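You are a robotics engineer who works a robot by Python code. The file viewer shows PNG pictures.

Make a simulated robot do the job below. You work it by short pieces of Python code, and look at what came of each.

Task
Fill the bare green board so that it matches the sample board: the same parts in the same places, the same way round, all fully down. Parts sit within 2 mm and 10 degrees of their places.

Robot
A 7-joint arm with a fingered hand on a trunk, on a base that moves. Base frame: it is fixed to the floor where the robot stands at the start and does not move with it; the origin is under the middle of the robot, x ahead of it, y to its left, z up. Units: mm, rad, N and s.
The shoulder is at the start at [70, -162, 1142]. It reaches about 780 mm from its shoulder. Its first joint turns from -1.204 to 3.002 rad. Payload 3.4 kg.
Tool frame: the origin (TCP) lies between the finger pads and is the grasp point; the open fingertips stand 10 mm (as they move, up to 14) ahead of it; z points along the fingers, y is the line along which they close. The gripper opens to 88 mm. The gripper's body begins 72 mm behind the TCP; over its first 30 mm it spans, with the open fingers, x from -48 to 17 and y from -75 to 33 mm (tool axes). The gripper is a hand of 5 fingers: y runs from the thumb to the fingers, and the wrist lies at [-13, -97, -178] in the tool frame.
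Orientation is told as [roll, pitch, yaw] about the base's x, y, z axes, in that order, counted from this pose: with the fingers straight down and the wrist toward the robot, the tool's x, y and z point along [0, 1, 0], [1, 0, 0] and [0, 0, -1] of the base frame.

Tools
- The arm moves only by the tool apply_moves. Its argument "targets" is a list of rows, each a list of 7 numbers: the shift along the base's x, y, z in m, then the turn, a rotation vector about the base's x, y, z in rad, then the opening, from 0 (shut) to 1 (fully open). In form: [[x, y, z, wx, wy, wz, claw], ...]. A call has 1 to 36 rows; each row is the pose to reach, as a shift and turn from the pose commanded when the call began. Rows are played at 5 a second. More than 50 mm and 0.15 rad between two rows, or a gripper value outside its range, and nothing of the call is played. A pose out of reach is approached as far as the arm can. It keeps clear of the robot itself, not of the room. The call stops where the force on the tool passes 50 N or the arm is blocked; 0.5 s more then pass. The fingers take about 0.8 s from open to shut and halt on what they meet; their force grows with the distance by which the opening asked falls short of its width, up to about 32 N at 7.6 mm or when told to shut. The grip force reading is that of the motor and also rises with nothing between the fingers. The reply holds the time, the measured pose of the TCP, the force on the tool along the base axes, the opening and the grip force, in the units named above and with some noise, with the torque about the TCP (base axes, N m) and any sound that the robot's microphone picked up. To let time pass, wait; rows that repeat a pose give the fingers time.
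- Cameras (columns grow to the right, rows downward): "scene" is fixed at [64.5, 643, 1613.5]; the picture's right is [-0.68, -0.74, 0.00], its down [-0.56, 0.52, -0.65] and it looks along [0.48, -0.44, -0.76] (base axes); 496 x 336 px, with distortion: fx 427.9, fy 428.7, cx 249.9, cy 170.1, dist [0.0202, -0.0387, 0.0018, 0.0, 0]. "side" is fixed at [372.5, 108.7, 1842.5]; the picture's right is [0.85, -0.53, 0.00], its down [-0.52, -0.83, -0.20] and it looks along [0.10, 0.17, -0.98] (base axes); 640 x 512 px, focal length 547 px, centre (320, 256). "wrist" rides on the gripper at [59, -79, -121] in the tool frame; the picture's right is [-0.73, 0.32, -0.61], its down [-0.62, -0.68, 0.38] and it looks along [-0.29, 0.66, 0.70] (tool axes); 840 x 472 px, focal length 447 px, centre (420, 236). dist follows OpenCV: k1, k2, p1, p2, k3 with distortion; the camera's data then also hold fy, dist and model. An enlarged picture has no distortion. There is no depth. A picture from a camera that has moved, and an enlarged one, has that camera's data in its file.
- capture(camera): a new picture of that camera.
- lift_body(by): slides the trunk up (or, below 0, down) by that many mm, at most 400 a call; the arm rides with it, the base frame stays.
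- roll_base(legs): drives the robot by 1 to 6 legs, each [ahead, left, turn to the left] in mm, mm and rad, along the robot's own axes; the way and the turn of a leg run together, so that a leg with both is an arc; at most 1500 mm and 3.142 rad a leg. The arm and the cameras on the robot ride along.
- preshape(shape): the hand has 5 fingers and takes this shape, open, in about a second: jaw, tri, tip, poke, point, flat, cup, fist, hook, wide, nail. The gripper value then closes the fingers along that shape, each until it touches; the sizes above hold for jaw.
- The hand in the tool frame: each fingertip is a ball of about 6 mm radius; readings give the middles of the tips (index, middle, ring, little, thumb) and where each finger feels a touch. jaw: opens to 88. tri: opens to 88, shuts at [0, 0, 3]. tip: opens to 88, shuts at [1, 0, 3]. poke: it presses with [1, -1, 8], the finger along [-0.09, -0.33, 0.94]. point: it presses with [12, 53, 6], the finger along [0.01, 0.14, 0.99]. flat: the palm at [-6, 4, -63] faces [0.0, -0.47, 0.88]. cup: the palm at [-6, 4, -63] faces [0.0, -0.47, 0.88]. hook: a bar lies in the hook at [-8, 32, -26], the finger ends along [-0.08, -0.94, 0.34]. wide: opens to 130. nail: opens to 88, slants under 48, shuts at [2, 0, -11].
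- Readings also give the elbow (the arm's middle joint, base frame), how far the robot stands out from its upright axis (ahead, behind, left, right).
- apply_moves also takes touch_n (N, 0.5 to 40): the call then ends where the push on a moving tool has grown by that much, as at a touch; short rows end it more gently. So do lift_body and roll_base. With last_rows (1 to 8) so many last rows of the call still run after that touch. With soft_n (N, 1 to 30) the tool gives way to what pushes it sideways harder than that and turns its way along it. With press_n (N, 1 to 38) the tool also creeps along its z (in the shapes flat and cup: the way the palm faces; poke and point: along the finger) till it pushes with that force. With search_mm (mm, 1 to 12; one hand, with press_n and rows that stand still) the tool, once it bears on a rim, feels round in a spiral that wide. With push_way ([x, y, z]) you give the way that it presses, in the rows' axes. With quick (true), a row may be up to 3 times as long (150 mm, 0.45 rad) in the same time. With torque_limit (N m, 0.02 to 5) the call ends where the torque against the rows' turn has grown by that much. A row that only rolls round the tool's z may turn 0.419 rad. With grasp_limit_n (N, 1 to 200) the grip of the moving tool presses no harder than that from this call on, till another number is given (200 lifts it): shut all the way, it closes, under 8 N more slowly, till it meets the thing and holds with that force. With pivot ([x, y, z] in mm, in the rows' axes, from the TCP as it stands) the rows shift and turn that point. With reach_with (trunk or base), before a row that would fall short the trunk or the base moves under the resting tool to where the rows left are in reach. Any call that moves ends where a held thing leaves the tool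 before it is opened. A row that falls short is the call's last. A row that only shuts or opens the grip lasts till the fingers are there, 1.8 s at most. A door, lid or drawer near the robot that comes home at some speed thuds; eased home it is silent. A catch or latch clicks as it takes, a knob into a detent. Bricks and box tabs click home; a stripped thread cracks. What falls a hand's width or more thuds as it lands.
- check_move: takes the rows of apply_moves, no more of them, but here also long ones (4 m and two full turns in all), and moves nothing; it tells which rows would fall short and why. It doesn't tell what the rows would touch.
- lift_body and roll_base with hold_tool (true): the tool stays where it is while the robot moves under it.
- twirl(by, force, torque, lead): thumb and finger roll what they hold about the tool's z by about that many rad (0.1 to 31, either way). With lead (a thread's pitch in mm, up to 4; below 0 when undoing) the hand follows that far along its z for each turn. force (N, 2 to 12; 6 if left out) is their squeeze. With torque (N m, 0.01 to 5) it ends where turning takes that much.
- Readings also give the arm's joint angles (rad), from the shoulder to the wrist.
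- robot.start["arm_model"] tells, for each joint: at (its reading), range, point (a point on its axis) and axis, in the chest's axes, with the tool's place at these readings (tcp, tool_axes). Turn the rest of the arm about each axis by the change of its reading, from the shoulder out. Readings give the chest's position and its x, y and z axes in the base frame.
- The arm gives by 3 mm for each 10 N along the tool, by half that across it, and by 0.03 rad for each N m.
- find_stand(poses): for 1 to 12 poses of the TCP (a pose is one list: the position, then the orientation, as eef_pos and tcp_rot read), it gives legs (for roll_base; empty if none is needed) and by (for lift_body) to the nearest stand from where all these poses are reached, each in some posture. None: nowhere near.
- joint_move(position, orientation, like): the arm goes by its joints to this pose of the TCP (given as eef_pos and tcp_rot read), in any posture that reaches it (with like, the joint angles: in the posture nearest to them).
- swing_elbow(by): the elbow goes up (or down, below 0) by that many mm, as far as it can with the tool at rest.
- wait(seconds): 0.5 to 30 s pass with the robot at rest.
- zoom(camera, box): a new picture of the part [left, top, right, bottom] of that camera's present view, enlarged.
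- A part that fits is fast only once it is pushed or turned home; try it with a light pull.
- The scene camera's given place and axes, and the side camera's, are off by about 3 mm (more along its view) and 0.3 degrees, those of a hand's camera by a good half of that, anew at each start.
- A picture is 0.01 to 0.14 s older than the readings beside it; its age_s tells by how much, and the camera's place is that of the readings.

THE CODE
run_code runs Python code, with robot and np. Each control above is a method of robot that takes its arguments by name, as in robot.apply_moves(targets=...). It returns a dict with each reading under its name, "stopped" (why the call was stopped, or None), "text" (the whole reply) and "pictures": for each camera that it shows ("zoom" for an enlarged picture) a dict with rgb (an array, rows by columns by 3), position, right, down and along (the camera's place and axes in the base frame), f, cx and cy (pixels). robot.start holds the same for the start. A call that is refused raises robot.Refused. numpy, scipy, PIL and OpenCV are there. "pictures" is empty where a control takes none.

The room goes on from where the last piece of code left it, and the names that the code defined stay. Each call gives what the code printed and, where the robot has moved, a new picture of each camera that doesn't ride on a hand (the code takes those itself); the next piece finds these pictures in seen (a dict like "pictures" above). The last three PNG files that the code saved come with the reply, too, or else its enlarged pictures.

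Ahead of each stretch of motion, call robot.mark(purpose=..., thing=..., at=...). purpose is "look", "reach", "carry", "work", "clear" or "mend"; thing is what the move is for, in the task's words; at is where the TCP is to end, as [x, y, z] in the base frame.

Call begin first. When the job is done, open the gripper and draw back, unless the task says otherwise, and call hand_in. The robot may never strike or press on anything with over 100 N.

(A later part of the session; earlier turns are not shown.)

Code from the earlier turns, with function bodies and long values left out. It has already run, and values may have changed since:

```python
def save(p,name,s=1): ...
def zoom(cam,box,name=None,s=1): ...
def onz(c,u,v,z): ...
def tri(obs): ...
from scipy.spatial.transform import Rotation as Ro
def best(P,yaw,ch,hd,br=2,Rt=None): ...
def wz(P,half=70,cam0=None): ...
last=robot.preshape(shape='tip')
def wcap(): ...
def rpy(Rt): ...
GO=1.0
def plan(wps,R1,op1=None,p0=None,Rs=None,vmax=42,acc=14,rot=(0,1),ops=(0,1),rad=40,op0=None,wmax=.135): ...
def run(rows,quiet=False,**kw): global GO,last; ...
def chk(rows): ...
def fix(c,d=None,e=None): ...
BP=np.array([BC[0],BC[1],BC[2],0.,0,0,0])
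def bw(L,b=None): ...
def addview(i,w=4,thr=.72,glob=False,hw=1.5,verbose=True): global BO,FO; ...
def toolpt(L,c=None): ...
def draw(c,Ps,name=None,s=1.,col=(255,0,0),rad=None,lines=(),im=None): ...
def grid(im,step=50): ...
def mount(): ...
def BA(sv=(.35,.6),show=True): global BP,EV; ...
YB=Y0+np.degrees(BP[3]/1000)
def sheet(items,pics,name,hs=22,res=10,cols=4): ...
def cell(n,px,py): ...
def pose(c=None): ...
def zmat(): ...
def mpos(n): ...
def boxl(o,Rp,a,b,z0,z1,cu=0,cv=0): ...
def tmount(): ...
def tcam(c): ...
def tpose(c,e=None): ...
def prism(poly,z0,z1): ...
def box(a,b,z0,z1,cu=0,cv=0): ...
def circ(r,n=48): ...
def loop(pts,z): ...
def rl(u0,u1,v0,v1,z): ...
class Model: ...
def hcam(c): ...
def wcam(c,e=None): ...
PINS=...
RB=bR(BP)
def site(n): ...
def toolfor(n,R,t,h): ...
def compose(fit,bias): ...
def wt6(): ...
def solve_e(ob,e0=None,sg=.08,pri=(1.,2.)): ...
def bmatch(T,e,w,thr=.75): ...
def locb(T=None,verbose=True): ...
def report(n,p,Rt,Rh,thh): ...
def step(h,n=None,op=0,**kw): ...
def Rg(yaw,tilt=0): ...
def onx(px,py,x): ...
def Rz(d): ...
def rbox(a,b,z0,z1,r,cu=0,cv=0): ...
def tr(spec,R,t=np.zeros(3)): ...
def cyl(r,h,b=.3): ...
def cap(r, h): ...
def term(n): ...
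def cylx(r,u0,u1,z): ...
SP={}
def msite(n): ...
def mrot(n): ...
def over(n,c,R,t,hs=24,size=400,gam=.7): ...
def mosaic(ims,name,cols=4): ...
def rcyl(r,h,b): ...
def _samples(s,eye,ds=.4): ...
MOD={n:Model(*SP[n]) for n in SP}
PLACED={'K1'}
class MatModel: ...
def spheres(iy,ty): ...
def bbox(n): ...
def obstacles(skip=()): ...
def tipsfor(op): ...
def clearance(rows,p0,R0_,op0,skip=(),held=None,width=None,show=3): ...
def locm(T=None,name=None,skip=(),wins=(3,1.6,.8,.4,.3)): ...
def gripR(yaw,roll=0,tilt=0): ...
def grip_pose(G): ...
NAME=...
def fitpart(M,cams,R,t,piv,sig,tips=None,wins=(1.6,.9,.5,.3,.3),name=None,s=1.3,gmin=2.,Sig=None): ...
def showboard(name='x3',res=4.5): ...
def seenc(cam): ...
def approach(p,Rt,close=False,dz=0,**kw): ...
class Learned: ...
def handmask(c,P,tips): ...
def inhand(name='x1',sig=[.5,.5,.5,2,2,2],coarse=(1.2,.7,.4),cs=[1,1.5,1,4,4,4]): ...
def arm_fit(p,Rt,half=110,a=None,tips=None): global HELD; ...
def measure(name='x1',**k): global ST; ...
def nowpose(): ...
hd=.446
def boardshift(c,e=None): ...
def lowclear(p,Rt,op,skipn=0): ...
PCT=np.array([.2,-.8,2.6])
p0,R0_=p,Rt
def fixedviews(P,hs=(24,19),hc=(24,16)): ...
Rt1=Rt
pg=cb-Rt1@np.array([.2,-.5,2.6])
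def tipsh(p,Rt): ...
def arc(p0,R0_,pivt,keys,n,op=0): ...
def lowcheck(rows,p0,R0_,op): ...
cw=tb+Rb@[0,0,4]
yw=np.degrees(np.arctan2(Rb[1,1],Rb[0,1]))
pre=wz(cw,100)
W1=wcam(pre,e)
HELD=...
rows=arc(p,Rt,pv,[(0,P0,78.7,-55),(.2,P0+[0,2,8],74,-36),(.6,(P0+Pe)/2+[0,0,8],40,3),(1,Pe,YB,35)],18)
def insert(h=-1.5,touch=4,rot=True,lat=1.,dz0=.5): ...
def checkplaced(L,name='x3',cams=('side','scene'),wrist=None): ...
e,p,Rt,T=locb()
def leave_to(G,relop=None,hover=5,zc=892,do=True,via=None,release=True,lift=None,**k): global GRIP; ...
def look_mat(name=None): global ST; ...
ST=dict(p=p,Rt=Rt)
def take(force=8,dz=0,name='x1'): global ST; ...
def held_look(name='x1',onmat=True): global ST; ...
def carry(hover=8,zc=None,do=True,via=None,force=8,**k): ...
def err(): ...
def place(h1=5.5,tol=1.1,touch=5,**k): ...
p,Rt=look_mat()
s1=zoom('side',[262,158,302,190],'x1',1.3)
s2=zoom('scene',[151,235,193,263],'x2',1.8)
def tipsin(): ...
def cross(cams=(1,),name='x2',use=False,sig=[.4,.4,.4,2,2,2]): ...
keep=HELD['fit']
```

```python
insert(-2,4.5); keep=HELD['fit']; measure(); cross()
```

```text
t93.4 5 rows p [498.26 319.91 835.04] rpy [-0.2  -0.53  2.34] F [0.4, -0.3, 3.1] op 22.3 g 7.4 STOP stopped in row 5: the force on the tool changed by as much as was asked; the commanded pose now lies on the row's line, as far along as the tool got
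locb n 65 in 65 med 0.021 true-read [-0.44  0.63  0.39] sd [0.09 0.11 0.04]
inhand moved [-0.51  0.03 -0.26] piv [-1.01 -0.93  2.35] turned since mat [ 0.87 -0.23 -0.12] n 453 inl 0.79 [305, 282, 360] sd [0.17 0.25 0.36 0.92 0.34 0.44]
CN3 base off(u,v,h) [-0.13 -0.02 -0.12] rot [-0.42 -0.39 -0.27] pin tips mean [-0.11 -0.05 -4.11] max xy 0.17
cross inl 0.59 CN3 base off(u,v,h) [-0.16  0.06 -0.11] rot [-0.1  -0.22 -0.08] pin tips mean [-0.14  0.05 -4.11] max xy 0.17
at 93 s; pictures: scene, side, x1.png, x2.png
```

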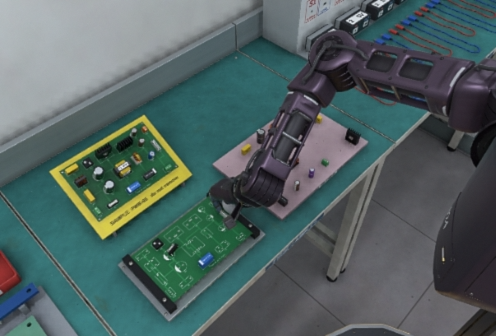

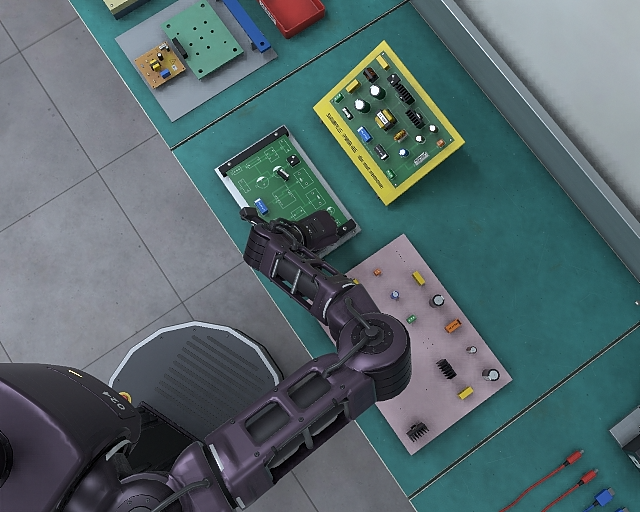

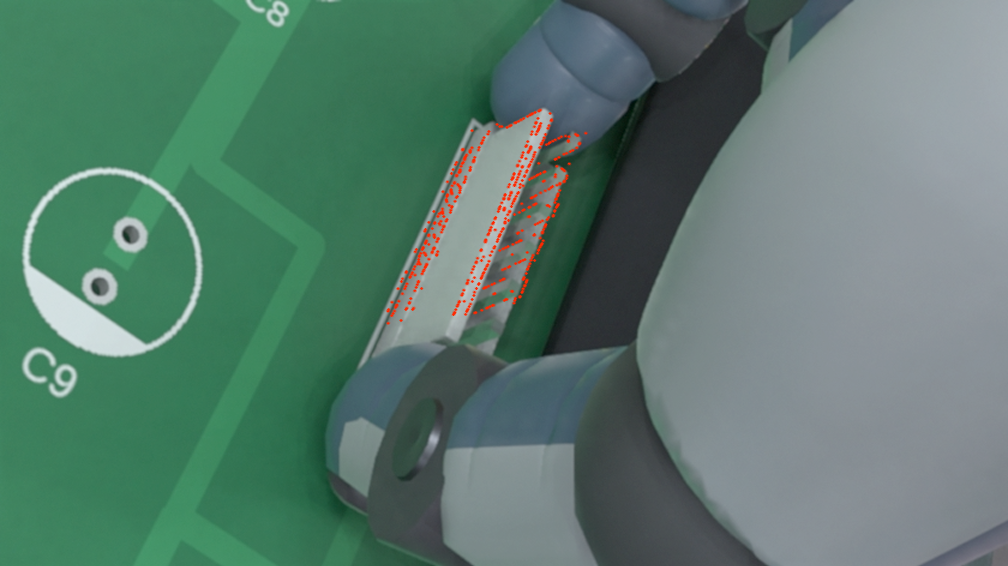

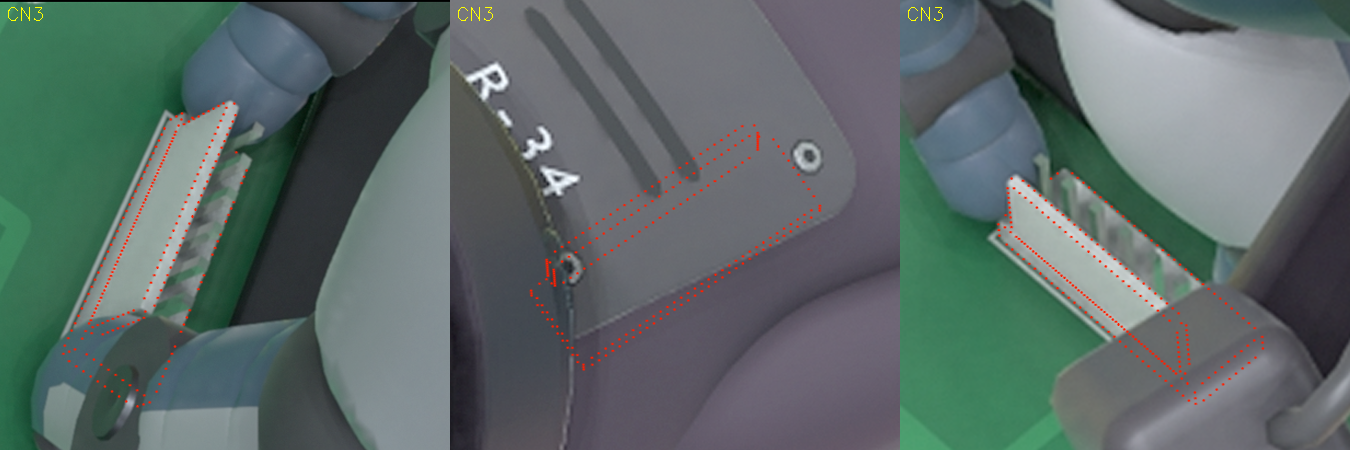

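```python
def release(extra=13):
    n=HELD['n']; robot.mark(purpose='clear',thing=NAME[n],at=[float(x) for x in ST['p']+[0,0,40]])
    run([[0,0,.0005,0,0,0,(HELD['w']+extra)/88]],quiet=True); PLACED.add(n); return gaps()
def gaps():
    tp=np.array(last['fingertips']); Rh,th_=HELD['fit']; cy=(th_+Rh@np.array(HELD['piv'],float))[1]; g=(tp[0,1]-5.7-cy-HELD['w']/2,cy-HELD['w']/2-tp[4,1]-7)
    print('released: op',last['opening'],'gaps index %.1f thumb %.1f'%g,'touch',last.get('touch'),'F',last['ft_force']); return min(g)
# where the fuse holder lies
f1,f2=fix(s1),fix(s2); c0=onz(f1,420/1.3,352/1.3,BP[2]+10); Rl=RB@Rz(16)@Ro.from_euler('x',-90,degrees=True).as_matrix(); c0[2]=BP[2]+5; t0_=c0-Rl@[0,0,4.5]
MOD['F1p']=Model(SP['F1'][0]+[prism(circ(.5,8)+q,-2.5,0) for q in PINS['F1']])
Rb,tb,i=fitpart(MOD['F1p'],[f1,f2],Rl,t0_,[0,0,5],[3,3,.5,.5,.5,8],wins=(3,2,1.5,1,.6,.4)); print(i,RB.T@(tb-bw([0,0,0])))
mosaic([over('F1p',c,Rb,tb,20,450) for c in(f1,f2)],'x1',2)
assert release(14)>1.5
```

```text
{'d': array([ 0.09, -0.12,  0.15, -0.  ,  0.1 , -2.13]), 'sd': array([0.05, 0.04, 0.11, 0.37, 0.4 , 0.28]), 'n': 428, 'inl': 0.4953271028037383} [-41.57  10.53   5.16]
released: op 43.3 gaps index 8.1 thumb 6.1 touch None F [0.4, 0.8, 0.1]
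at 95 s; pictures: scene, side, x1.png
```

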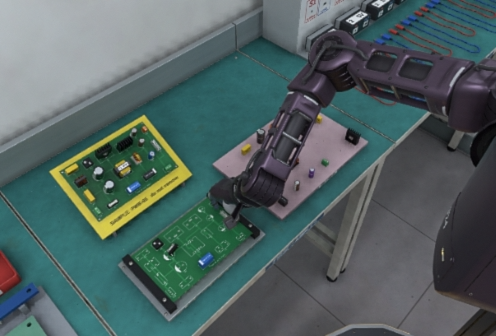

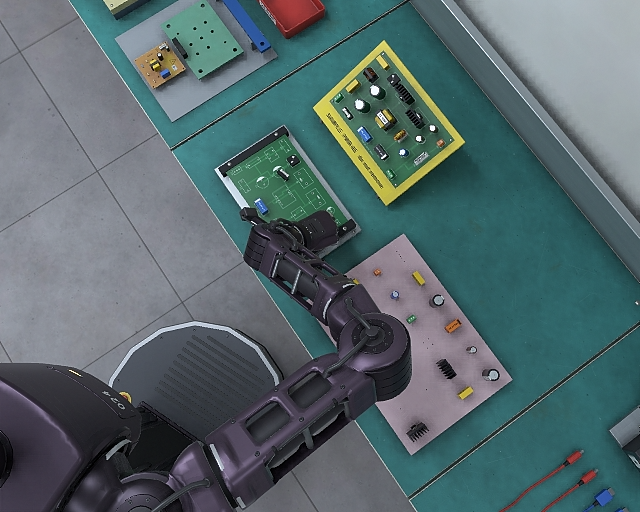

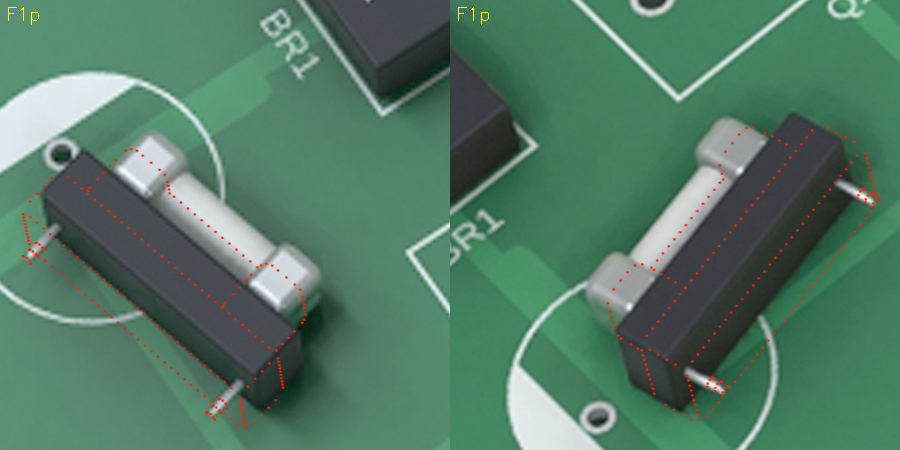

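```python
Rb,tb,i=fitpart(MOD['F1p'],[f1,f2],Rb,tb+Rb@[0,0,2.4],[0,0,5],[2,2,.5,.5,.5,5],wins=(1.2,1,.6,.4)); print(i,RB.T@(tb-bw([0,0,0])))
mosaic([over('F1p',c,Rb,tb,20,450) for c in(f1,f2)],'x2',2); assert i['inl']>.65
yw=np.degrees(np.arctan2(-Rb[1,0],-Rb[0,0])); print(yw)
cw=tb+Rb@[0,0,5.7]; cw[2]=BP[2]+7.8; Rt1=gripR(yw,0,-10); pg=cw-Rt1@np.array([.2,-.6,2.4]); p0,R0_=ST['p'],ST['Rt']
rows=plan([p0+[0,0,35],pg+[0,0,35],pg+[0,0,7]],Rt1,38/88,p0=p0,Rs=R0_,rot=(.15,.85),rad=30); chk(rows); clearance(rows,p0,R0_,GO,skip=['CN3']); print(lowclear(pg,Rt1,38/88))
robot.mark(purpose='mend',thing=NAME['F1'],at=[float(x) for x in pg]); run(rows)
e,p,Rt,T=locb(); pre=wz(cw,125); W1=wcam(pre,e); mosaic([over('F1p',W1,Rb,tb,22,600)],'x1',1); print('tips in part',tipsh(p,Rt)); checkplaced(['CN3'])
```

```text
{'d': array([-0.11,  0.08, -0.42, -0.17, -0.03, -0.21]), 'sd': array([0.04, 0.03, 0.08, 0.34, 0.26, 0.18]), 'n': 746, 'inl': 0.5750670241286864} [-42.25  12.75   4.74]
Traceback (most recent call last):
  File "code86", line 3, in <module>
    mosaic([over('F1p',c,Rb,tb,20,450) for c in(f1,f2)],'x2',2); assert i['inl']>.65
                                                                        ^^^^^^^^^^^^
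AssertionError
at 95 s; pictures: x2.png
```

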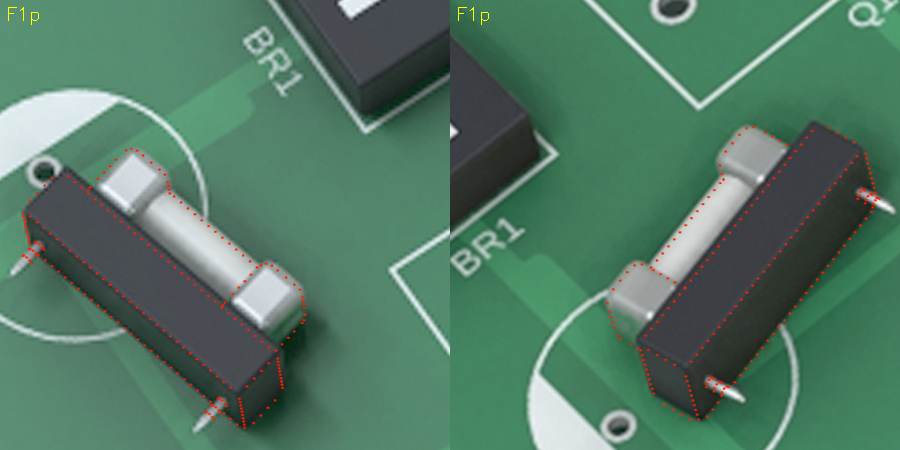

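```python
tb[2]=BP[2]+5; yw=np.degrees(np.arctan2(-Rb[1,0],-Rb[0,0])); print(yw)
cw=tb+Rb@[0,0,5.7]; cw[2]=BP[2]+7.8; Rt1=gripR(yw,0,-5); pg=cw-Rt1@np.array([.2,-.6,2.4]); p0,R0_=ST['p'],ST['Rt']
rows=plan([p0+[0,0,35],pg+[0,0,35],pg+[0,0,7]],Rt1,38/88,p0=p0,Rs=R0_,rot=(.15,.85),rad=30); chk(rows); clearance(rows,p0,R0_,GO,skip=['CN3']); print(lowclear(pg,Rt1,38/88))
robot.mark(purpose='mend',thing=NAME['F1'],at=[float(x) for x in pg]); run(rows)
e,p,Rt,T=locb(); pre=wz(cw,125); W1=wcam(pre,e); mosaic([over('F1p',W1,Rb,tb,22,600)],'x1',1); print('tips in part',tipsh(p,Rt)); checkplaced(['CN3'])
```

```text
106.35839819618117
clear [('railR', (6.0, 1)), ('BR1', (23.4, 18)), ('railL', (39.2, 18))]
{'tips': 1.2, 'curled': 27.6, 'rest': 15.7, 'body': [112.0, 128.0, 80.0, 79.0, 102.0, 141.0], 'camuv': [58.0, -32.0]}
t99.1 18 rows p [505.82 456.62 842.87] rpy [ -5.09   0.17 106.48] F [0.6, -0.1, -1.0] op 40.1 g 0.1  
locb n 69 in 69 med 0.019 true-read [-1.54 -0.41 -0.44] sd [0.1  0.08 0.03]
tips in part [[-26.32  -9.55   3.2 ]
 [ 24.58 -11.1    4.46]]
CN3 off [-0.08 -0.43  0.25] rot [-0.55  0.11 -0.01] inl 0.70 sd [0.07 0.03 0.07]
at 99 s; pictures: scene, side, x1.png, x3.png
```

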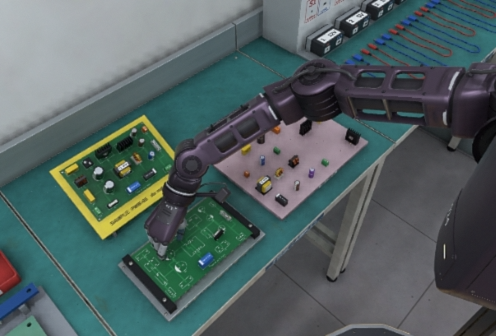

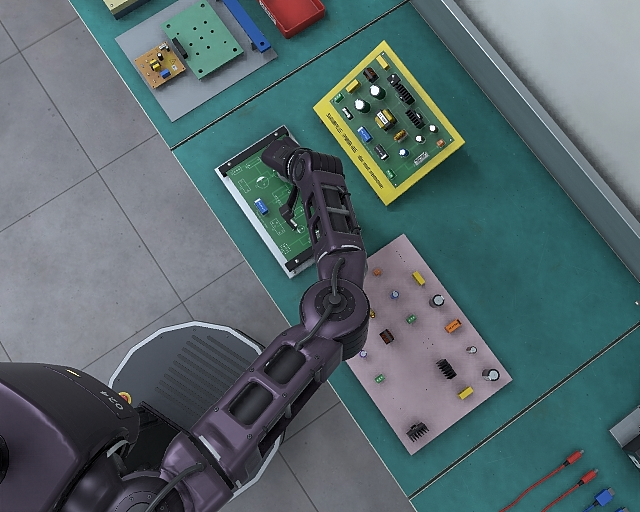

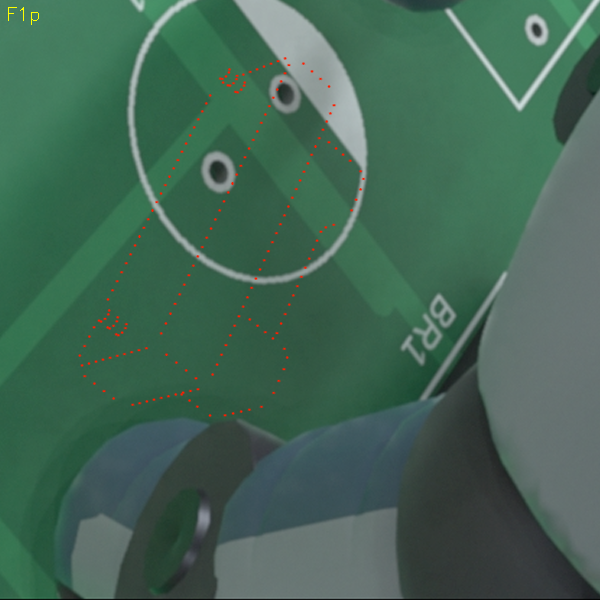

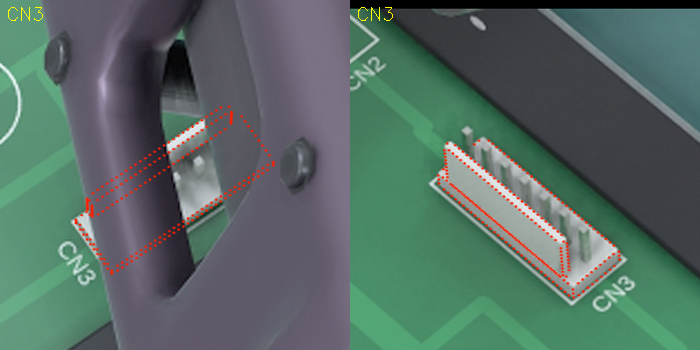

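```python
print(last['text']); save(wcap(),'w1.png')
s1=zoom('side',[275,207,315,239],'x1',1.3); s2=zoom('scene',[197,221,239,249],'x2',1.8)
```

```text
time_s: 99.1
eef_pos: [505.9, 455.3, 843.7]
tcp_rot: [-0.088, 0.003, 1.856]
ft_force: [0.6, -0.1, -1.0]
moment: [-0.04, 0.02, 0.01]
opening: 40.1
grasp_force: 0.1
shape: tip
fingertips: [[0.4, 24.4, 2.9], [-7.4, -3.3, -40.0], [-21.8, -6.0, -46.8], [-30.1, -6.3, -52.9], [-0.9, -26.5, 1.4]]
joint angles: [1.278, 0.258, -1.812, 0.981, 2.028, -0.641, -1.016]
elbow: [418.0, 147.8, 1129.9]
joints allow a turn about the tool's z of: [0.175, -0.349]
trunk travel left (down, up): [-704.0, 236.0]
robot x, y, heading: [-0.3, 186.0, 0.446]
stands out: [619.0, 261.0, 261.0, 287.0]
chest position: [3.0, 187.0, 1226.0]
chest axes: [[0.9027, 0.4303, -0.0012], [-0.4303, 0.9027, 0.0009], [0.0015, -0.0003, 1.0]]
at 99 s; pictures: w1.png, x1.png, x2.png
```

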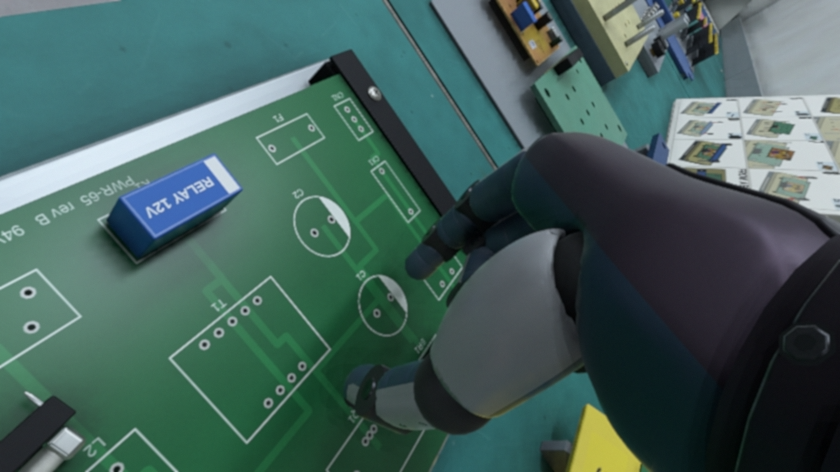

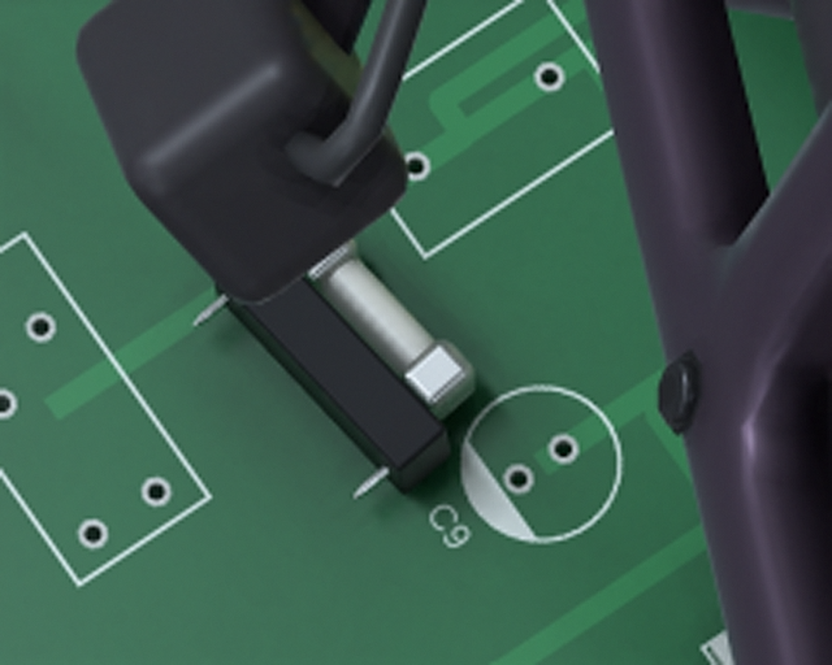

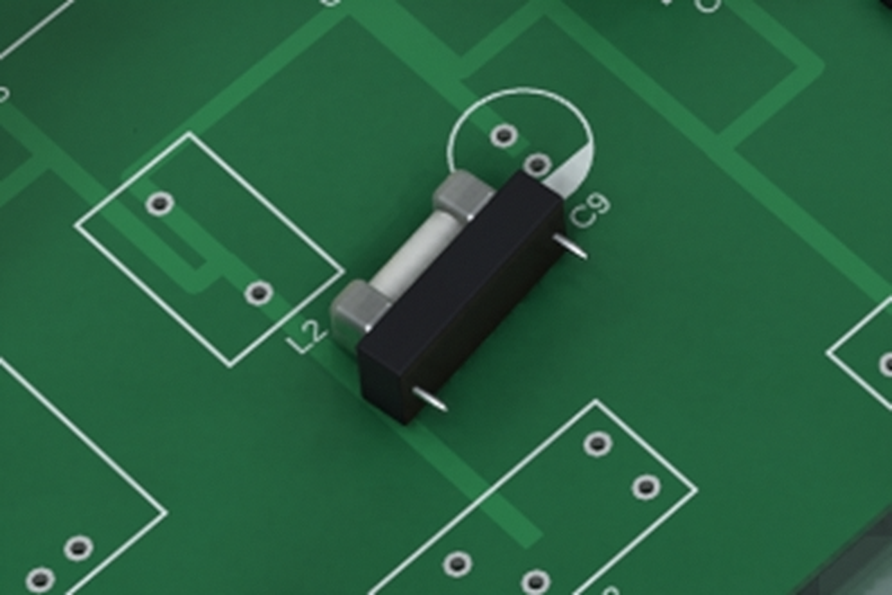

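```python
f1,f2=fix(s1),fix(s2); P,er=tri([(f1,354/1.3,497/1.3),(f2,586/1.8,257/1.8)]); P2,er2=tri([(f1,194/1.3,324/1.3),(f2,446/1.8,410/1.8)]); print(RB.T@(P-bw([0,0,0])),er,RB.T@(P2-bw([0,0,0])),er2)
a_=np.degrees(np.arctan2((P-P2)@RB[:,1],(P-P2)@RB[:,0])); Rl=RB@Rz(a_)@Ro.from_euler('x',-90,degrees=True).as_matrix(); t0_=(P+P2)/2+Rl@[0,0,4]; t0_[2]=BP[2]+5
Rb,tb,i=fitpart(MOD['F1p'],[f1,f2],Rl,t0_,[0,0,5],[1,1,.2,.5,.5,3],wins=(1,.6,.4)); print(i,RB.T@(tb-bw([0,0,0]))); mosaic([over('F1p',c,Rb,tb,20,450) for c in(f1,f2)],'x2',2)
yw=np.degrees(np.arctan2(-Rb[1,0],-Rb[0,0])); cw=tb+Rb@[0,0,6.2]; cw[2]=BP[2]+7.6; print(yw)
for cz in (1220,1160,1100,1050):
    c_=np.array([2,186,cz]); print(cz,['%d:%.2f'%(k,best(cw-gripR(yw,0,k)@PCT,0,c_,hd,3,gripR(yw,0,k))[1]) for k in(20,25,30,35)],['%d:%.2f'%(k,best(site('F1')+[0,0,12],0,c_,hd,3,gripR(YB+90,0,k))[1]) for k in(-55,-60,-65)])
for k in (-55,-60,-65):
    Rt_=gripR(YB+90,0,k); print(k,lowclear(site('F1')+[0,0,7]-Rt_@PCT,Rt_,40/88))
for k in (25,30,35):
    Rt_=gripR(yw,0,k); print(k,lowclear(cw-Rt_@PCT,Rt_,38/88))
```

```text
[ 58.93 -31.52   5.04] [np.float64(0.0390491387502707), np.float64(0.039049138750335034)] [ 37.1  -34.45   5.03] [np.float64(0.014764719607156704), np.float64(0.014764719607067137)]
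{'d': array([ 0.1 , -0.04, -0.17,  0.36,  0.14,  0.6 ]), 'sd': array([0.04, 0.04, 0.08, 0.33, 0.27, 0.2 ]), 'n': 741, 'inl': 0.5398110661268556} [ 47.59 -28.91   4.84]
100.95835739167985
1220 ['20:0.50', '25:0.39', '30:0.25', '35:-1.00'] ['-55:0.41', '-60:0.40', '-65:0.40']
1160 ['20:0.49', '25:0.40', '30:0.29', '35:0.18'] ['-55:0.21', '-60:0.19', '-65:0.16']
1100 ['20:0.47', '25:0.38', '30:0.28', '35:0.18'] ['-55:0.20', '-60:0.12', '-65:0.04']
1050 ['20:0.42', '25:0.34', '30:0.26', '35:0.16'] ['-55:0.24', '-60:0.16', '-65:0.09']
-55 {'tips': 0.4, 'curled': 23.9, 'rest': 8.2, 'body': [11.0, 48.0, 41.0, 61.0, 54.0, 73.0], 'camuv': [17.0, -200.0], 'K1': 4.4, 'railL': 9.1}
-60 {'tips': 0.4, 'curled': 20.0, 'rest': 7.0, 'body': [-2.0, 36.0, 34.0, 56.0, 45.0, 61.0], 'camuv': [17.0, -201.0], 'K1': 4.8, 'railL': 8.6}
-65 {'tips': 0.3, 'curled': 15.5, 'rest': 5.7, 'body': [-14.0, 24.0, 27.0, 50.0, 35.0, 47.0], 'camuv': [17.0, -202.0], 'K1': 5.1, 'railL': 8.1}
25 {'tips': 1.0, 'curled': 17.1, 'rest': 14.1, 'body': [132.0, 131.0, 70.0, 57.0, 87.0, 118.0], 'camuv': [132.0, -11.0], 'CN3': 6.7, 'K1': 21.6, 'railR': 22.2}
30 {'tips': 1.0, 'curled': 12.7, 'rest': 13.4, 'body': [131.0, 128.0, 66.0, 51.0, 81.0, 109.0], 'camuv': [130.0, 2.0], 'CN3': 6.5, 'K1': 22.3, 'railR': 22.1}
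35 {'tips': 0.9, 'curled': 8.2, 'rest': 12.6, 'body': [130.0, 123.0, 62.0, 45.0, 74.0, 100.0], 'camuv': [128.0, 14.0], 'CN3': 6.4, 'K1': 22.7, 'railR': 21.9}
at 99 s; pictures: x2.png
```

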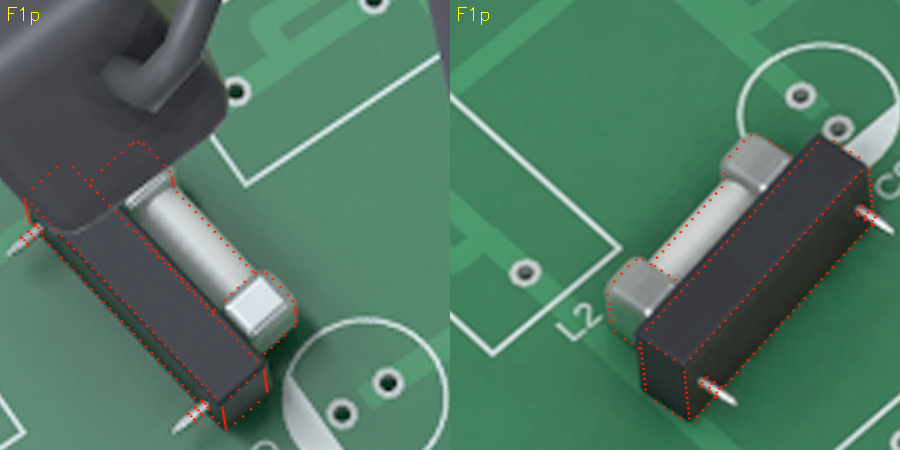

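```python
def plan(wps,R1,op1=None,p0=None,Rs=None,vmax=42,acc=13,rot=(0,1),ops=(0,1),rad=40,op0=None,wmax=.135,endk=.33,startk=.7):
    if p0 is None: p0,Rs=pose()
    op0=GO if op0 is None else op0; op1=op0 if op1 is None else op1
    W=[np.array(p0,float)]+[np.array(w,float) for w in wps]; pts=[W[0]]
    for i in range(1,len(W)-1):
        a,b,c=W[i-1:i+2]; la,lc=np.linalg.norm(b-a),np.linalg.norm(c-b)
        ra=min(rad,la*.5); rc=min(rad,lc*.5); A=b+(a-b)*ra/la; C=b+(c-b)*rc/lc
        for t in np.linspace(0,1,12): pts.append((1-t)**2*A+2*t*(1-t)*b+t*t*C)
    pts.append(W[-1]); pts=np.array(pts); s=np.r_[0,np.cumsum(np.linalg.norm(np.diff(pts,axis=0),axis=1))]; L=max(s[-1],1e-6)
    rv=Ro.from_matrix(R1@Rs.T).as_rotvec(); dy=rpy(R1)[2]-rpy(Rs)[2]
    if abs(dy)>2.5 and rv[2]*dy<0: rv=rv*(1-2*np.pi/np.linalg.norm(rv))
    if rot=='auto': rot=(np.linalg.norm(W[1]-W[0])*.6/L,1-(np.linalg.norm(W[-1]-W[-2])+8)/L)
    ss=np.linspace(0,L,800); fr=lambda x,r:np.clip((x/L-r[0])/(r[1]-r[0]),0,1); sm=lambda x:.5*x+.5*(3*x*x-2*x**3)
    th_=np.linalg.norm(rv)*sm(fr(ss,rot)); v=np.minimum(vmax,wmax/np.maximum(np.gradient(th_,ss),1e-9)); v=np.minimum(v,np.minimum(4+endk*(L-ss),5+startk*ss)); v[0]=v[-1]=1e-3; ds=ss[1]
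    for i in range(1,len(v)): v[i]=min(v[i],np.sqrt(v[i-1]**2+2*acc*ds))
    for i in range(len(v)-2,-1,-1): v[i]=min(v[i],np.sqrt(v[i+1]**2+2*acc*ds))
    T=np.r_[0,np.cumsum(ds/((v[1:]+v[:-1])/2))]; n=max(1,int(np.ceil(T[-1]))); sk=np.interp(np.arange(1,n+1)/n*T[-1],T,ss); rows=[]
    for x in sk:
        p=np.array([np.interp(x,s,pts[:,k]) for k in range(3)])
        rows.append([*((p-W[0])/1000),*(rv*sm(fr(x,rot))),float(np.clip(op0+(op1-op0)*fr(x,ops),0,1))])
    return [[float(a) for a in r] for r in rows]
tb[2]=BP[2]+5; Rt1=gripR(yw,0,30); pg=cw-Rt1@np.array([.2,-.6,2.6]); p0,R0_=p,Rt
rows=plan([p0+[0,0,28],pg+[0,0,42],pg+[0,0,13]],Rt1,38/88,p0=p0,Rs=R0_,rot='auto',rad=30); print(len(rows),chk(rows)); clearance(rows,p0,R0_,GO)
robot.mark(purpose='mend',thing=NAME['F1'],at=[float(x) for x in pg]); run(rows)
e,p,Rt,T=locb(); pre=wz(cw,125); W1=wcam(pre,e); mosaic([over('F1p',W1,Rb,tb,22,600)],'x1',1); print('tips in part',tipsh(p,Rt))
```

```text
12 every row is in reach
fingertips at the last pose, as now bent (base frame): [[467.0, 388.0, 846.0], [501.0, 365.0, 879.0], [515.0, 366.0, 879.0], [526.0, 367.0, 878.0], [477.0, 338.0, 847.0]]
clear [('CN3', (13.3, 12)), ('K1', (23.5, 12)), ('BR1', (26.2, 1))]
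t101.9 12 rows p [473.67 362.45 846.61] rpy [ 30.04  -0.1  101.05] F [-0.2, -0.1, 0.4] op 40.1 g 0.1  
locb n 52 in 51 med 0.019 true-read [-0.88  0.79  0.6 ] sd [0.16 0.14 0.09]
tips in part [[-24.41 -14.77   6.92]
 [ 26.48 -15.73   8.81]]
at 102 s; pictures: scene, side, x1.png
```

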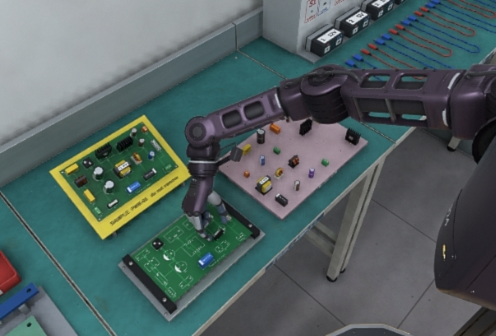

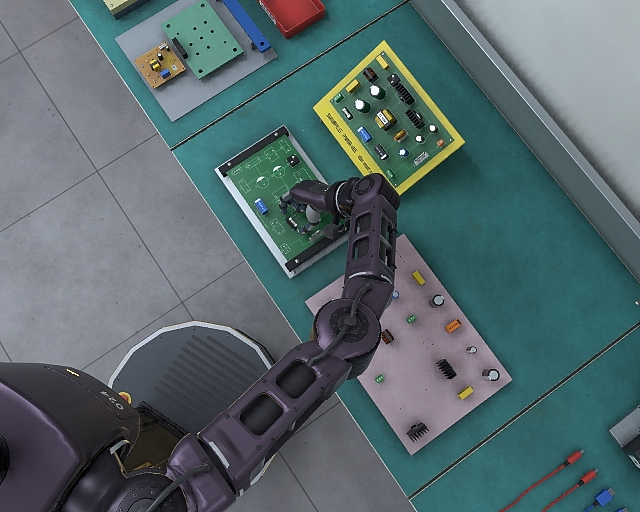

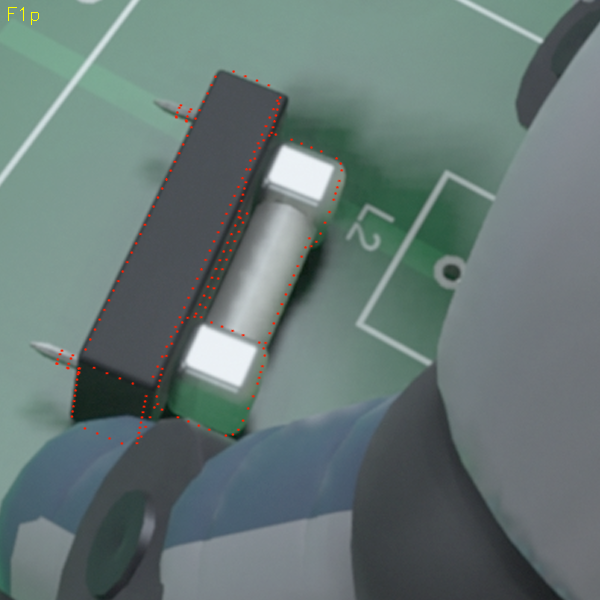

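```python
tp=tipsh(p,Rt).mean(0); d=Rb@(np.array([.3,-2.2,5.8])-tp)/1000; print(d*1000)
run([[*map(float,d*[b,b,a]),0,0,0,GO] for a,b in((.4,.7),(.78,1),(1,1))],touch_n=2.5)
e,p,Rt,T=locb(); print('tips in part',tipsh(p,Rt),last.get('touch')); pre=wz(cw,125); Rh,th_=Rt.T@Rb,Rt.T@(tb-p)
SPF=SP['F1']; MOD['F1p']=Model(SP['F1'][0]+[prism(circ(.5,8)+q,-3.6,0) for q in PINS['F1']])
HELD=dict(n='F1',M=MOD['F1p'],L=Learned(MOD['F1p'],pre,Rh,th_,last['fingertips'],gth=4.5),fit=(Rh,th_),piv=[0,-2,6.],w=26,R0=Rh,half=125)
tp=tipsh(p,Rt); assert tp[:,1].min()>-4 and 4<tp[:,2].min() and tp[:,2].max()<8.5
run([[0,0,0,0,0,0,31/88],[0,0,0,0,0,0,0],[0,0,0,0,0,0,0]],grasp_limit_n=7); e,p,Rt,T=locb(); held_look(onmat=False)
```

```text
[ -2.2    0.41 -13.04]
t102.9 3 rows p [472.1  360.61 835.34] rpy [ 30.16  -0.03 100.93] F [0.7, 0.1, 1.5] op 40.1 g 0.1  
locb n 50 in 49 med 0.019 true-read [-1.2   1.88 -0.37] sd [0.15 0.14 0.09]
tips in part [[-23.94  -2.52   4.97]
 [ 26.06  -3.19   5.11]] [None, None, None, None, [-4.3, -29.7, 9.0]]
t104.4 3 rows p [471.97 360.53 835.14] rpy [ 30.14   0.04 101.01] F [-0.4, -0.5, 1.8] op 26.7 g 4.9  
locb n 49 in 48 med 0.019 true-read [-1.3   1.88 -0.39] sd [0.16 0.15 0.1 ]
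inhand moved [-0.3  -0.8   0.19] piv [-1.16 -0.34  3.14] turned since mat [-0.87  0.22  0.37] n 357 inl 0.94 [302, 337, 335] sd [0.16 0.24 0.36 0.97 0.58 0.44]
tips in part [[-17.1, -2.5, 5.1], [17.3, -4.6, 4.3]] touch in part [[-13.6, -2.5, 5.0], [16.0, -0.1, 4.3]]
at 104 s; pictures: scene, side, x1.png
```

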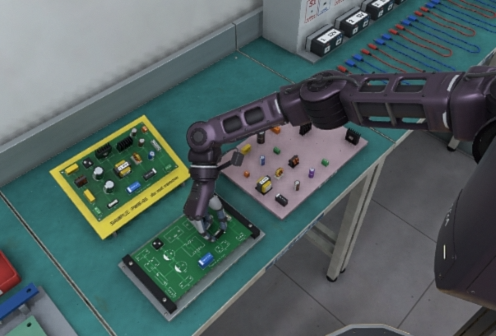

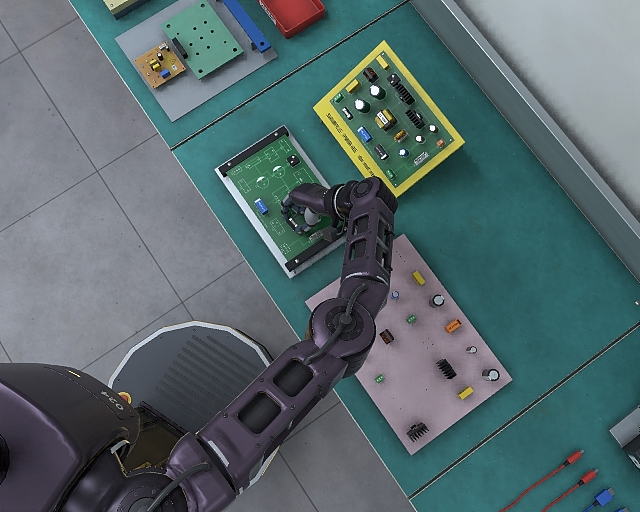

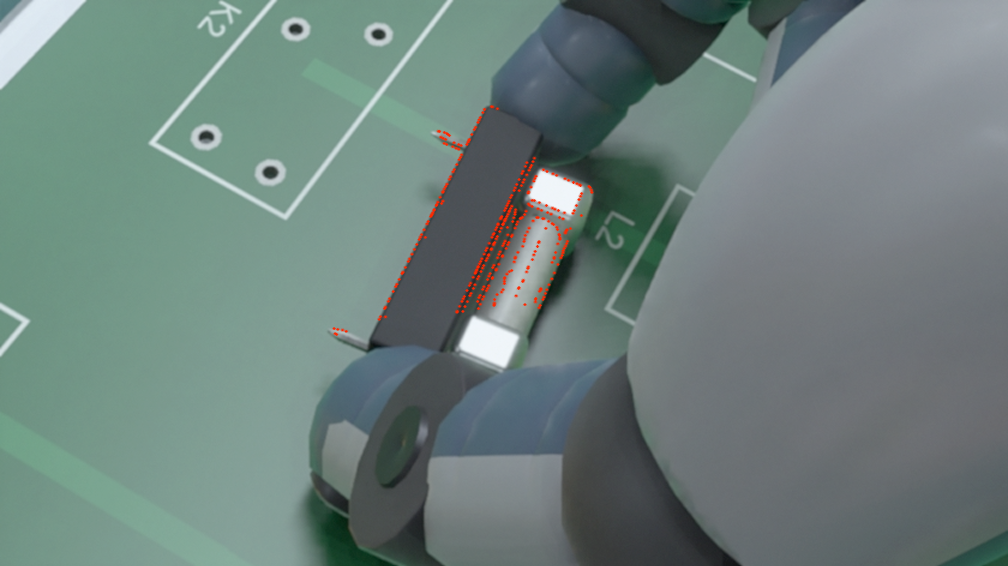

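```python
print(last['fingertips'],last.get('touch')); a=wz(toolpt([0,-5,3]),80); tps=toolpt(last['fingertips'],a); Rh,th_=HELD['fit']; p_,R_=pose(a)
im=draw(a,tps[:1],None,1.4,rad=5.7); im=draw(a,tps[4:],None,1.4,rad=7,im=im); draw(a,[],'x1',1.4,im=im,col=(0,255,255),lines=boxl(p_+R_@th_,R_@Rh,26,10,0,11.4))
F=fixedviews(cw); mosaic([over('F1p',c,Rt@Rh,p+Rt@th_,24,600) for c in F],'x2',2)
```

```text
[[-0.2, 16.8, 2.8], [-6.6, -3.7, -44.6], [-21.0, -5.0, -51.3], [-30.0, -7.5, -55.8], [1.6, -17.7, 2.1]] [[-0.1, 13.3, 2.9], None, None, None, [-0.6, -16.3, 6.0]]
at 104 s; pictures: x1.png, x2.png
```

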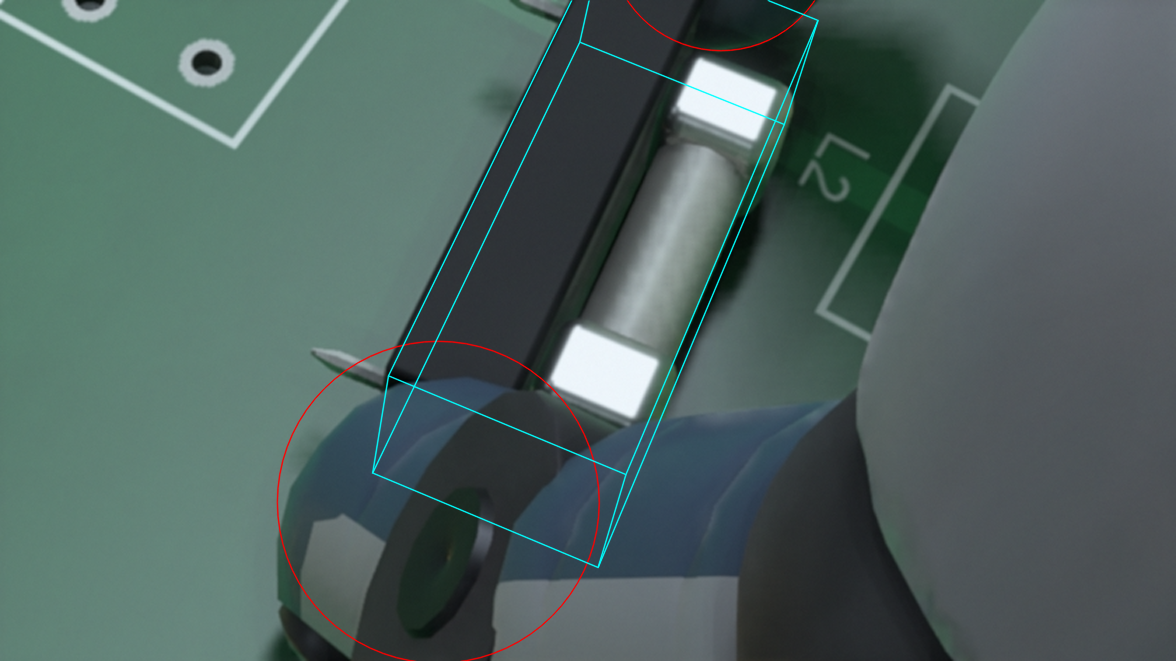

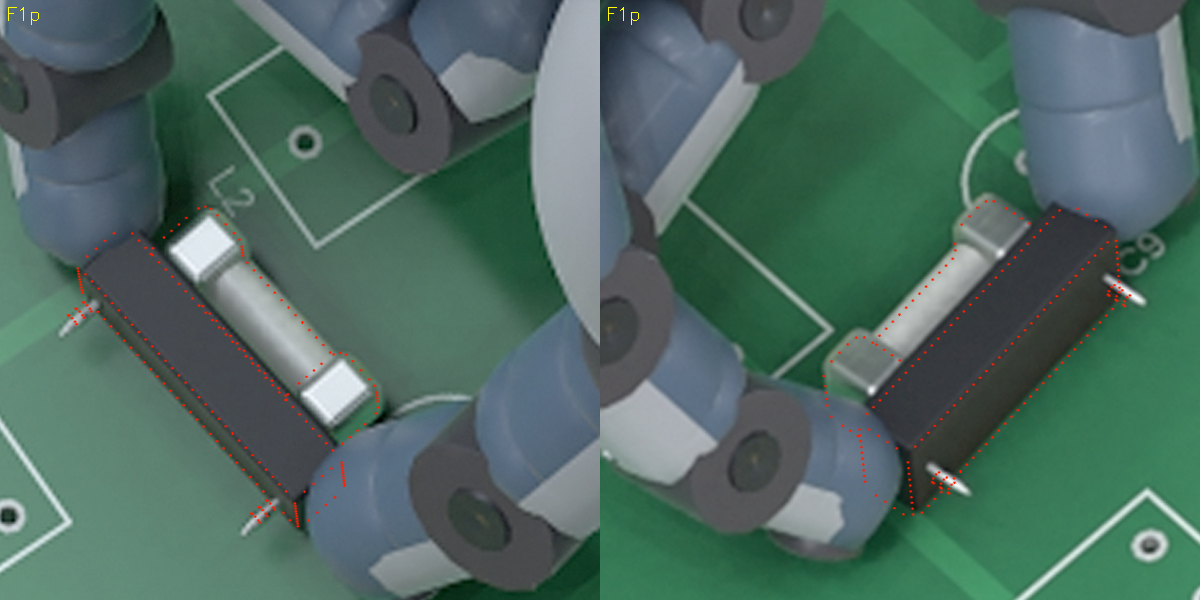

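```python
Rh,th_=HELD['fit']; pv=th_+Rh@[0,-2.5,5]; P0=p+Rt@pv; pt,Rte=toolfor('F1',Rh,th_,8.5); Pe=pt+Rte@pv
print(np.degrees(Ro.from_matrix(gripR(YB+90,0,-60).T@Rte).as_rotvec()),RB.T@(P0-bw([0,0,0])))
Pm=bw([-45,-22,15.]); yb_=YB+90
rows=arc(p,Rt,pv,[(0,P0,101,30),(.2,P0+[1,3,5],101,27),(.65,bw([0,-20,15.]),97,0),(1,Pm,yb_,-22)],9); chk(rows); lowcheck(rows,p,Rt,.27)
rows2=arc(Pm-gripR(yb_,0,-22)@pv,gripR(yb_,0,-22),pv,[(0,Pm,yb_,-22),(.45,bw([-69,-42,18.]),yb_,-36),(1,Pe,yb_,-60)],8); lowcheck(rows2,Pm-gripR(yb_,0,-22)@pv,gripR(yb_,0,-22),.27)
run(rows,grasp_limit_n=6); e,p,Rt,T=locb(); held_look(onmat=False)
```

```text
[ 1.16 -0.17 -0.13] [ 47.72 -23.91   6.97]
max step 15.415709455380213 0.14168566868327936
{'tips': np.float64(4.3), 'curled': np.float64(16.9), 'rest': np.float64(16.8), 'body': np.float64(56.0), 'K1': np.float64(14.8)}
max step 11.493247219469184 0.10705270098614376
{'tips': np.float64(7.0), 'curled': np.float64(26.6), 'rest': np.float64(13.6), 'body': np.float64(5.0), 'K1': np.float64(10.2)}
t106.8 9 rows p [464.36 454.74 845.01] rpy [-22.06  -0.01  92.7 ] F [-0.7, 0.8, 0.1] op 22.2 g 6.4  
locb n 51 in 51 med 0.015 true-read [ 0.21  0.5  -0.61] sd [0.1  0.09 0.04]
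inhand moved [-0.27 -0.32  0.14] piv [-1.42 -0.66  3.28] turned since mat [ 0.55 -0.23 -0.16] n 370 inl 0.77 [245, 251, 285] sd [0.17 0.24 0.37 0.8  0.54 0.4 ]
tips in part [[-17.5, -3.0, 5.3], [16.6, -3.5, 6.2]] touch in part [[-13.4, -3.0, 5.0], [12.1, -3.6, 5.2]]
at 107 s; pictures: scene, side, x1.png
```

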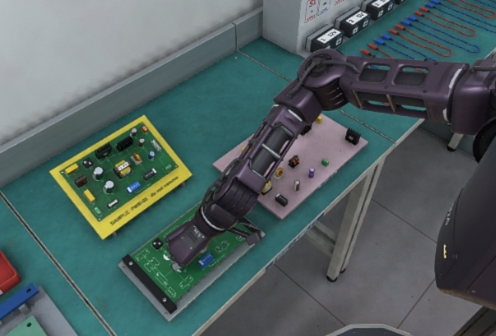

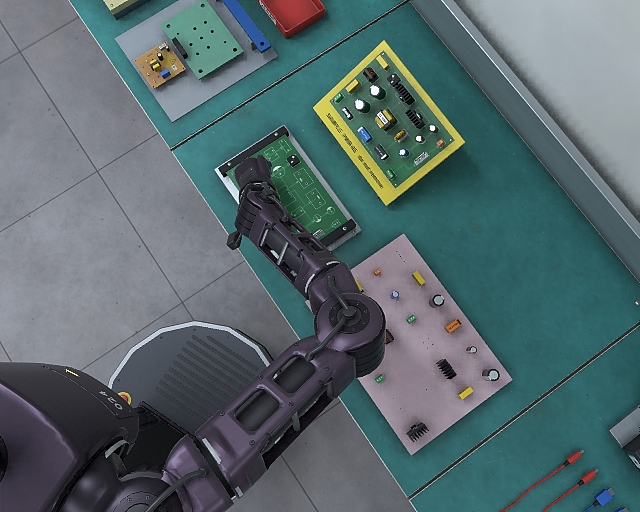

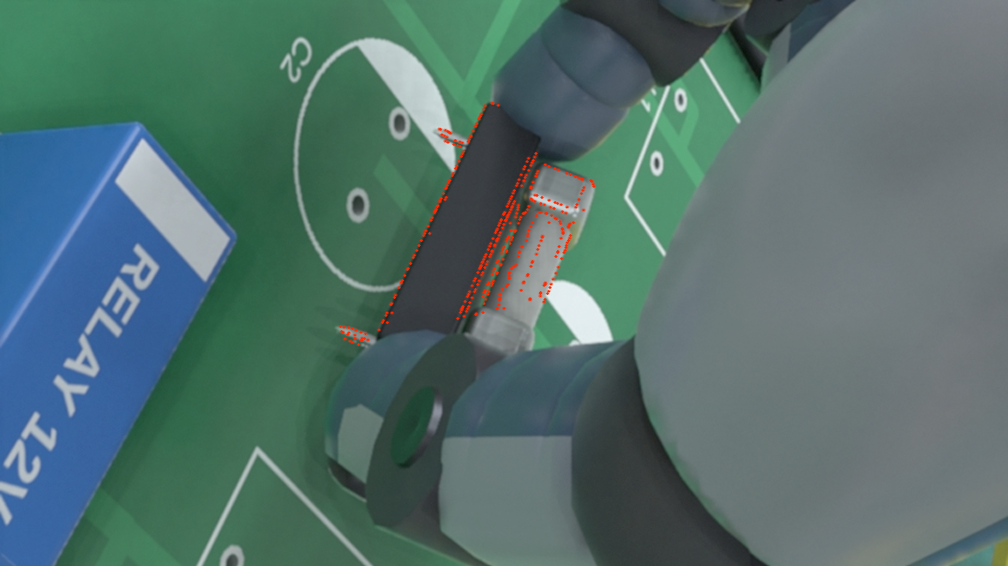

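```python
Rh,th_=HELD['fit']; pv=th_+Rh@[0,-3,5.5]; P0=p+Rt@pv; pt,Rte=toolfor('F1',Rh,th_,8); Pe=pt+Rte@pv
rows=arc(p,Rt,pv,[(0,P0,yb_,-22),(.42,bw([-68,-42,19.]),yb_,-38),(.8,Pe+[1,0,3],yb_,-58),(1,Pe,yb_,-60)],9); chk(rows); lowcheck(rows,p,Rt,.27)
robot.mark(purpose='mend',thing=NAME['F1'],at=[float(x) for x in pt-[0,0,8]])
run(rows); measure(); tipsin(); MOD['F1o']=MOD['F1']; MOD['F1']=MOD['F1p']; cross(cams=(0,))
```

```text
max step 10.29175743432223 0.12182934994249042
{'tips': np.float64(6.3), 'curled': np.float64(26.0), 'rest': np.float64(12.9), 'body': np.float64(4.0), 'K1': np.float64(10.6)}
t109.1 9 rows p [426.48 476.91 839.26] rpy [-60.14   0.37  92.76] F [0.4, -0.2, -0.1] op 22.2 g 5.9  
Traceback (most recent call last):
  File "code55", line 4, in measure
    e,p,Rt,T=locb(); Rh,th_=inhand(name,**k); d,a,tp=report(HELD['n'],p,Rt,Rh,th_); ST=dict(p=p,Rt=Rt,Rh=Rh,th=th_,d=d,a=a,e=e,T=T,tp=tp); return ST
             ~~~~^^
  File "code40", line 28, in locb
    T=T or wt6(); ob=bmatch(T,np.zeros(6),3.5); e,r,C=solve_e(ob); ob=bmatch(T,e,.75,.8); e,r,C=solve_e(ob,e)
                                                      ~~~~~~~^^^^
  File "code40", line 16, in solve_e
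    for k in (3,.6,.15): s=least_squares(res,e,args=(k,),method='lm'); e=s.x
                           ~~~~~~~~~~~~~^^^^^^^^^^^^^^^^^^^^^^^^^^^^^
  File "code40", line 12, in res
    d=CAL['wrist']+e; q=Ro.from_rotvec(d[3:]/1000).apply(np.einsum('nij,nj->ni',Rc,P-Pc)-d[:3]); r=(q[:,:2]-xy*q[:,2:])
                                                         ~~~~~~~~~^^^^^^^^^^^^^^^^^^^^^^
ValueError: einstein sum subscripts string contains too many subscripts for operand 0
at 109 s; pictures: scene, side, 819_zoom.png, 820_zoom.png, 821_zoom.png
```

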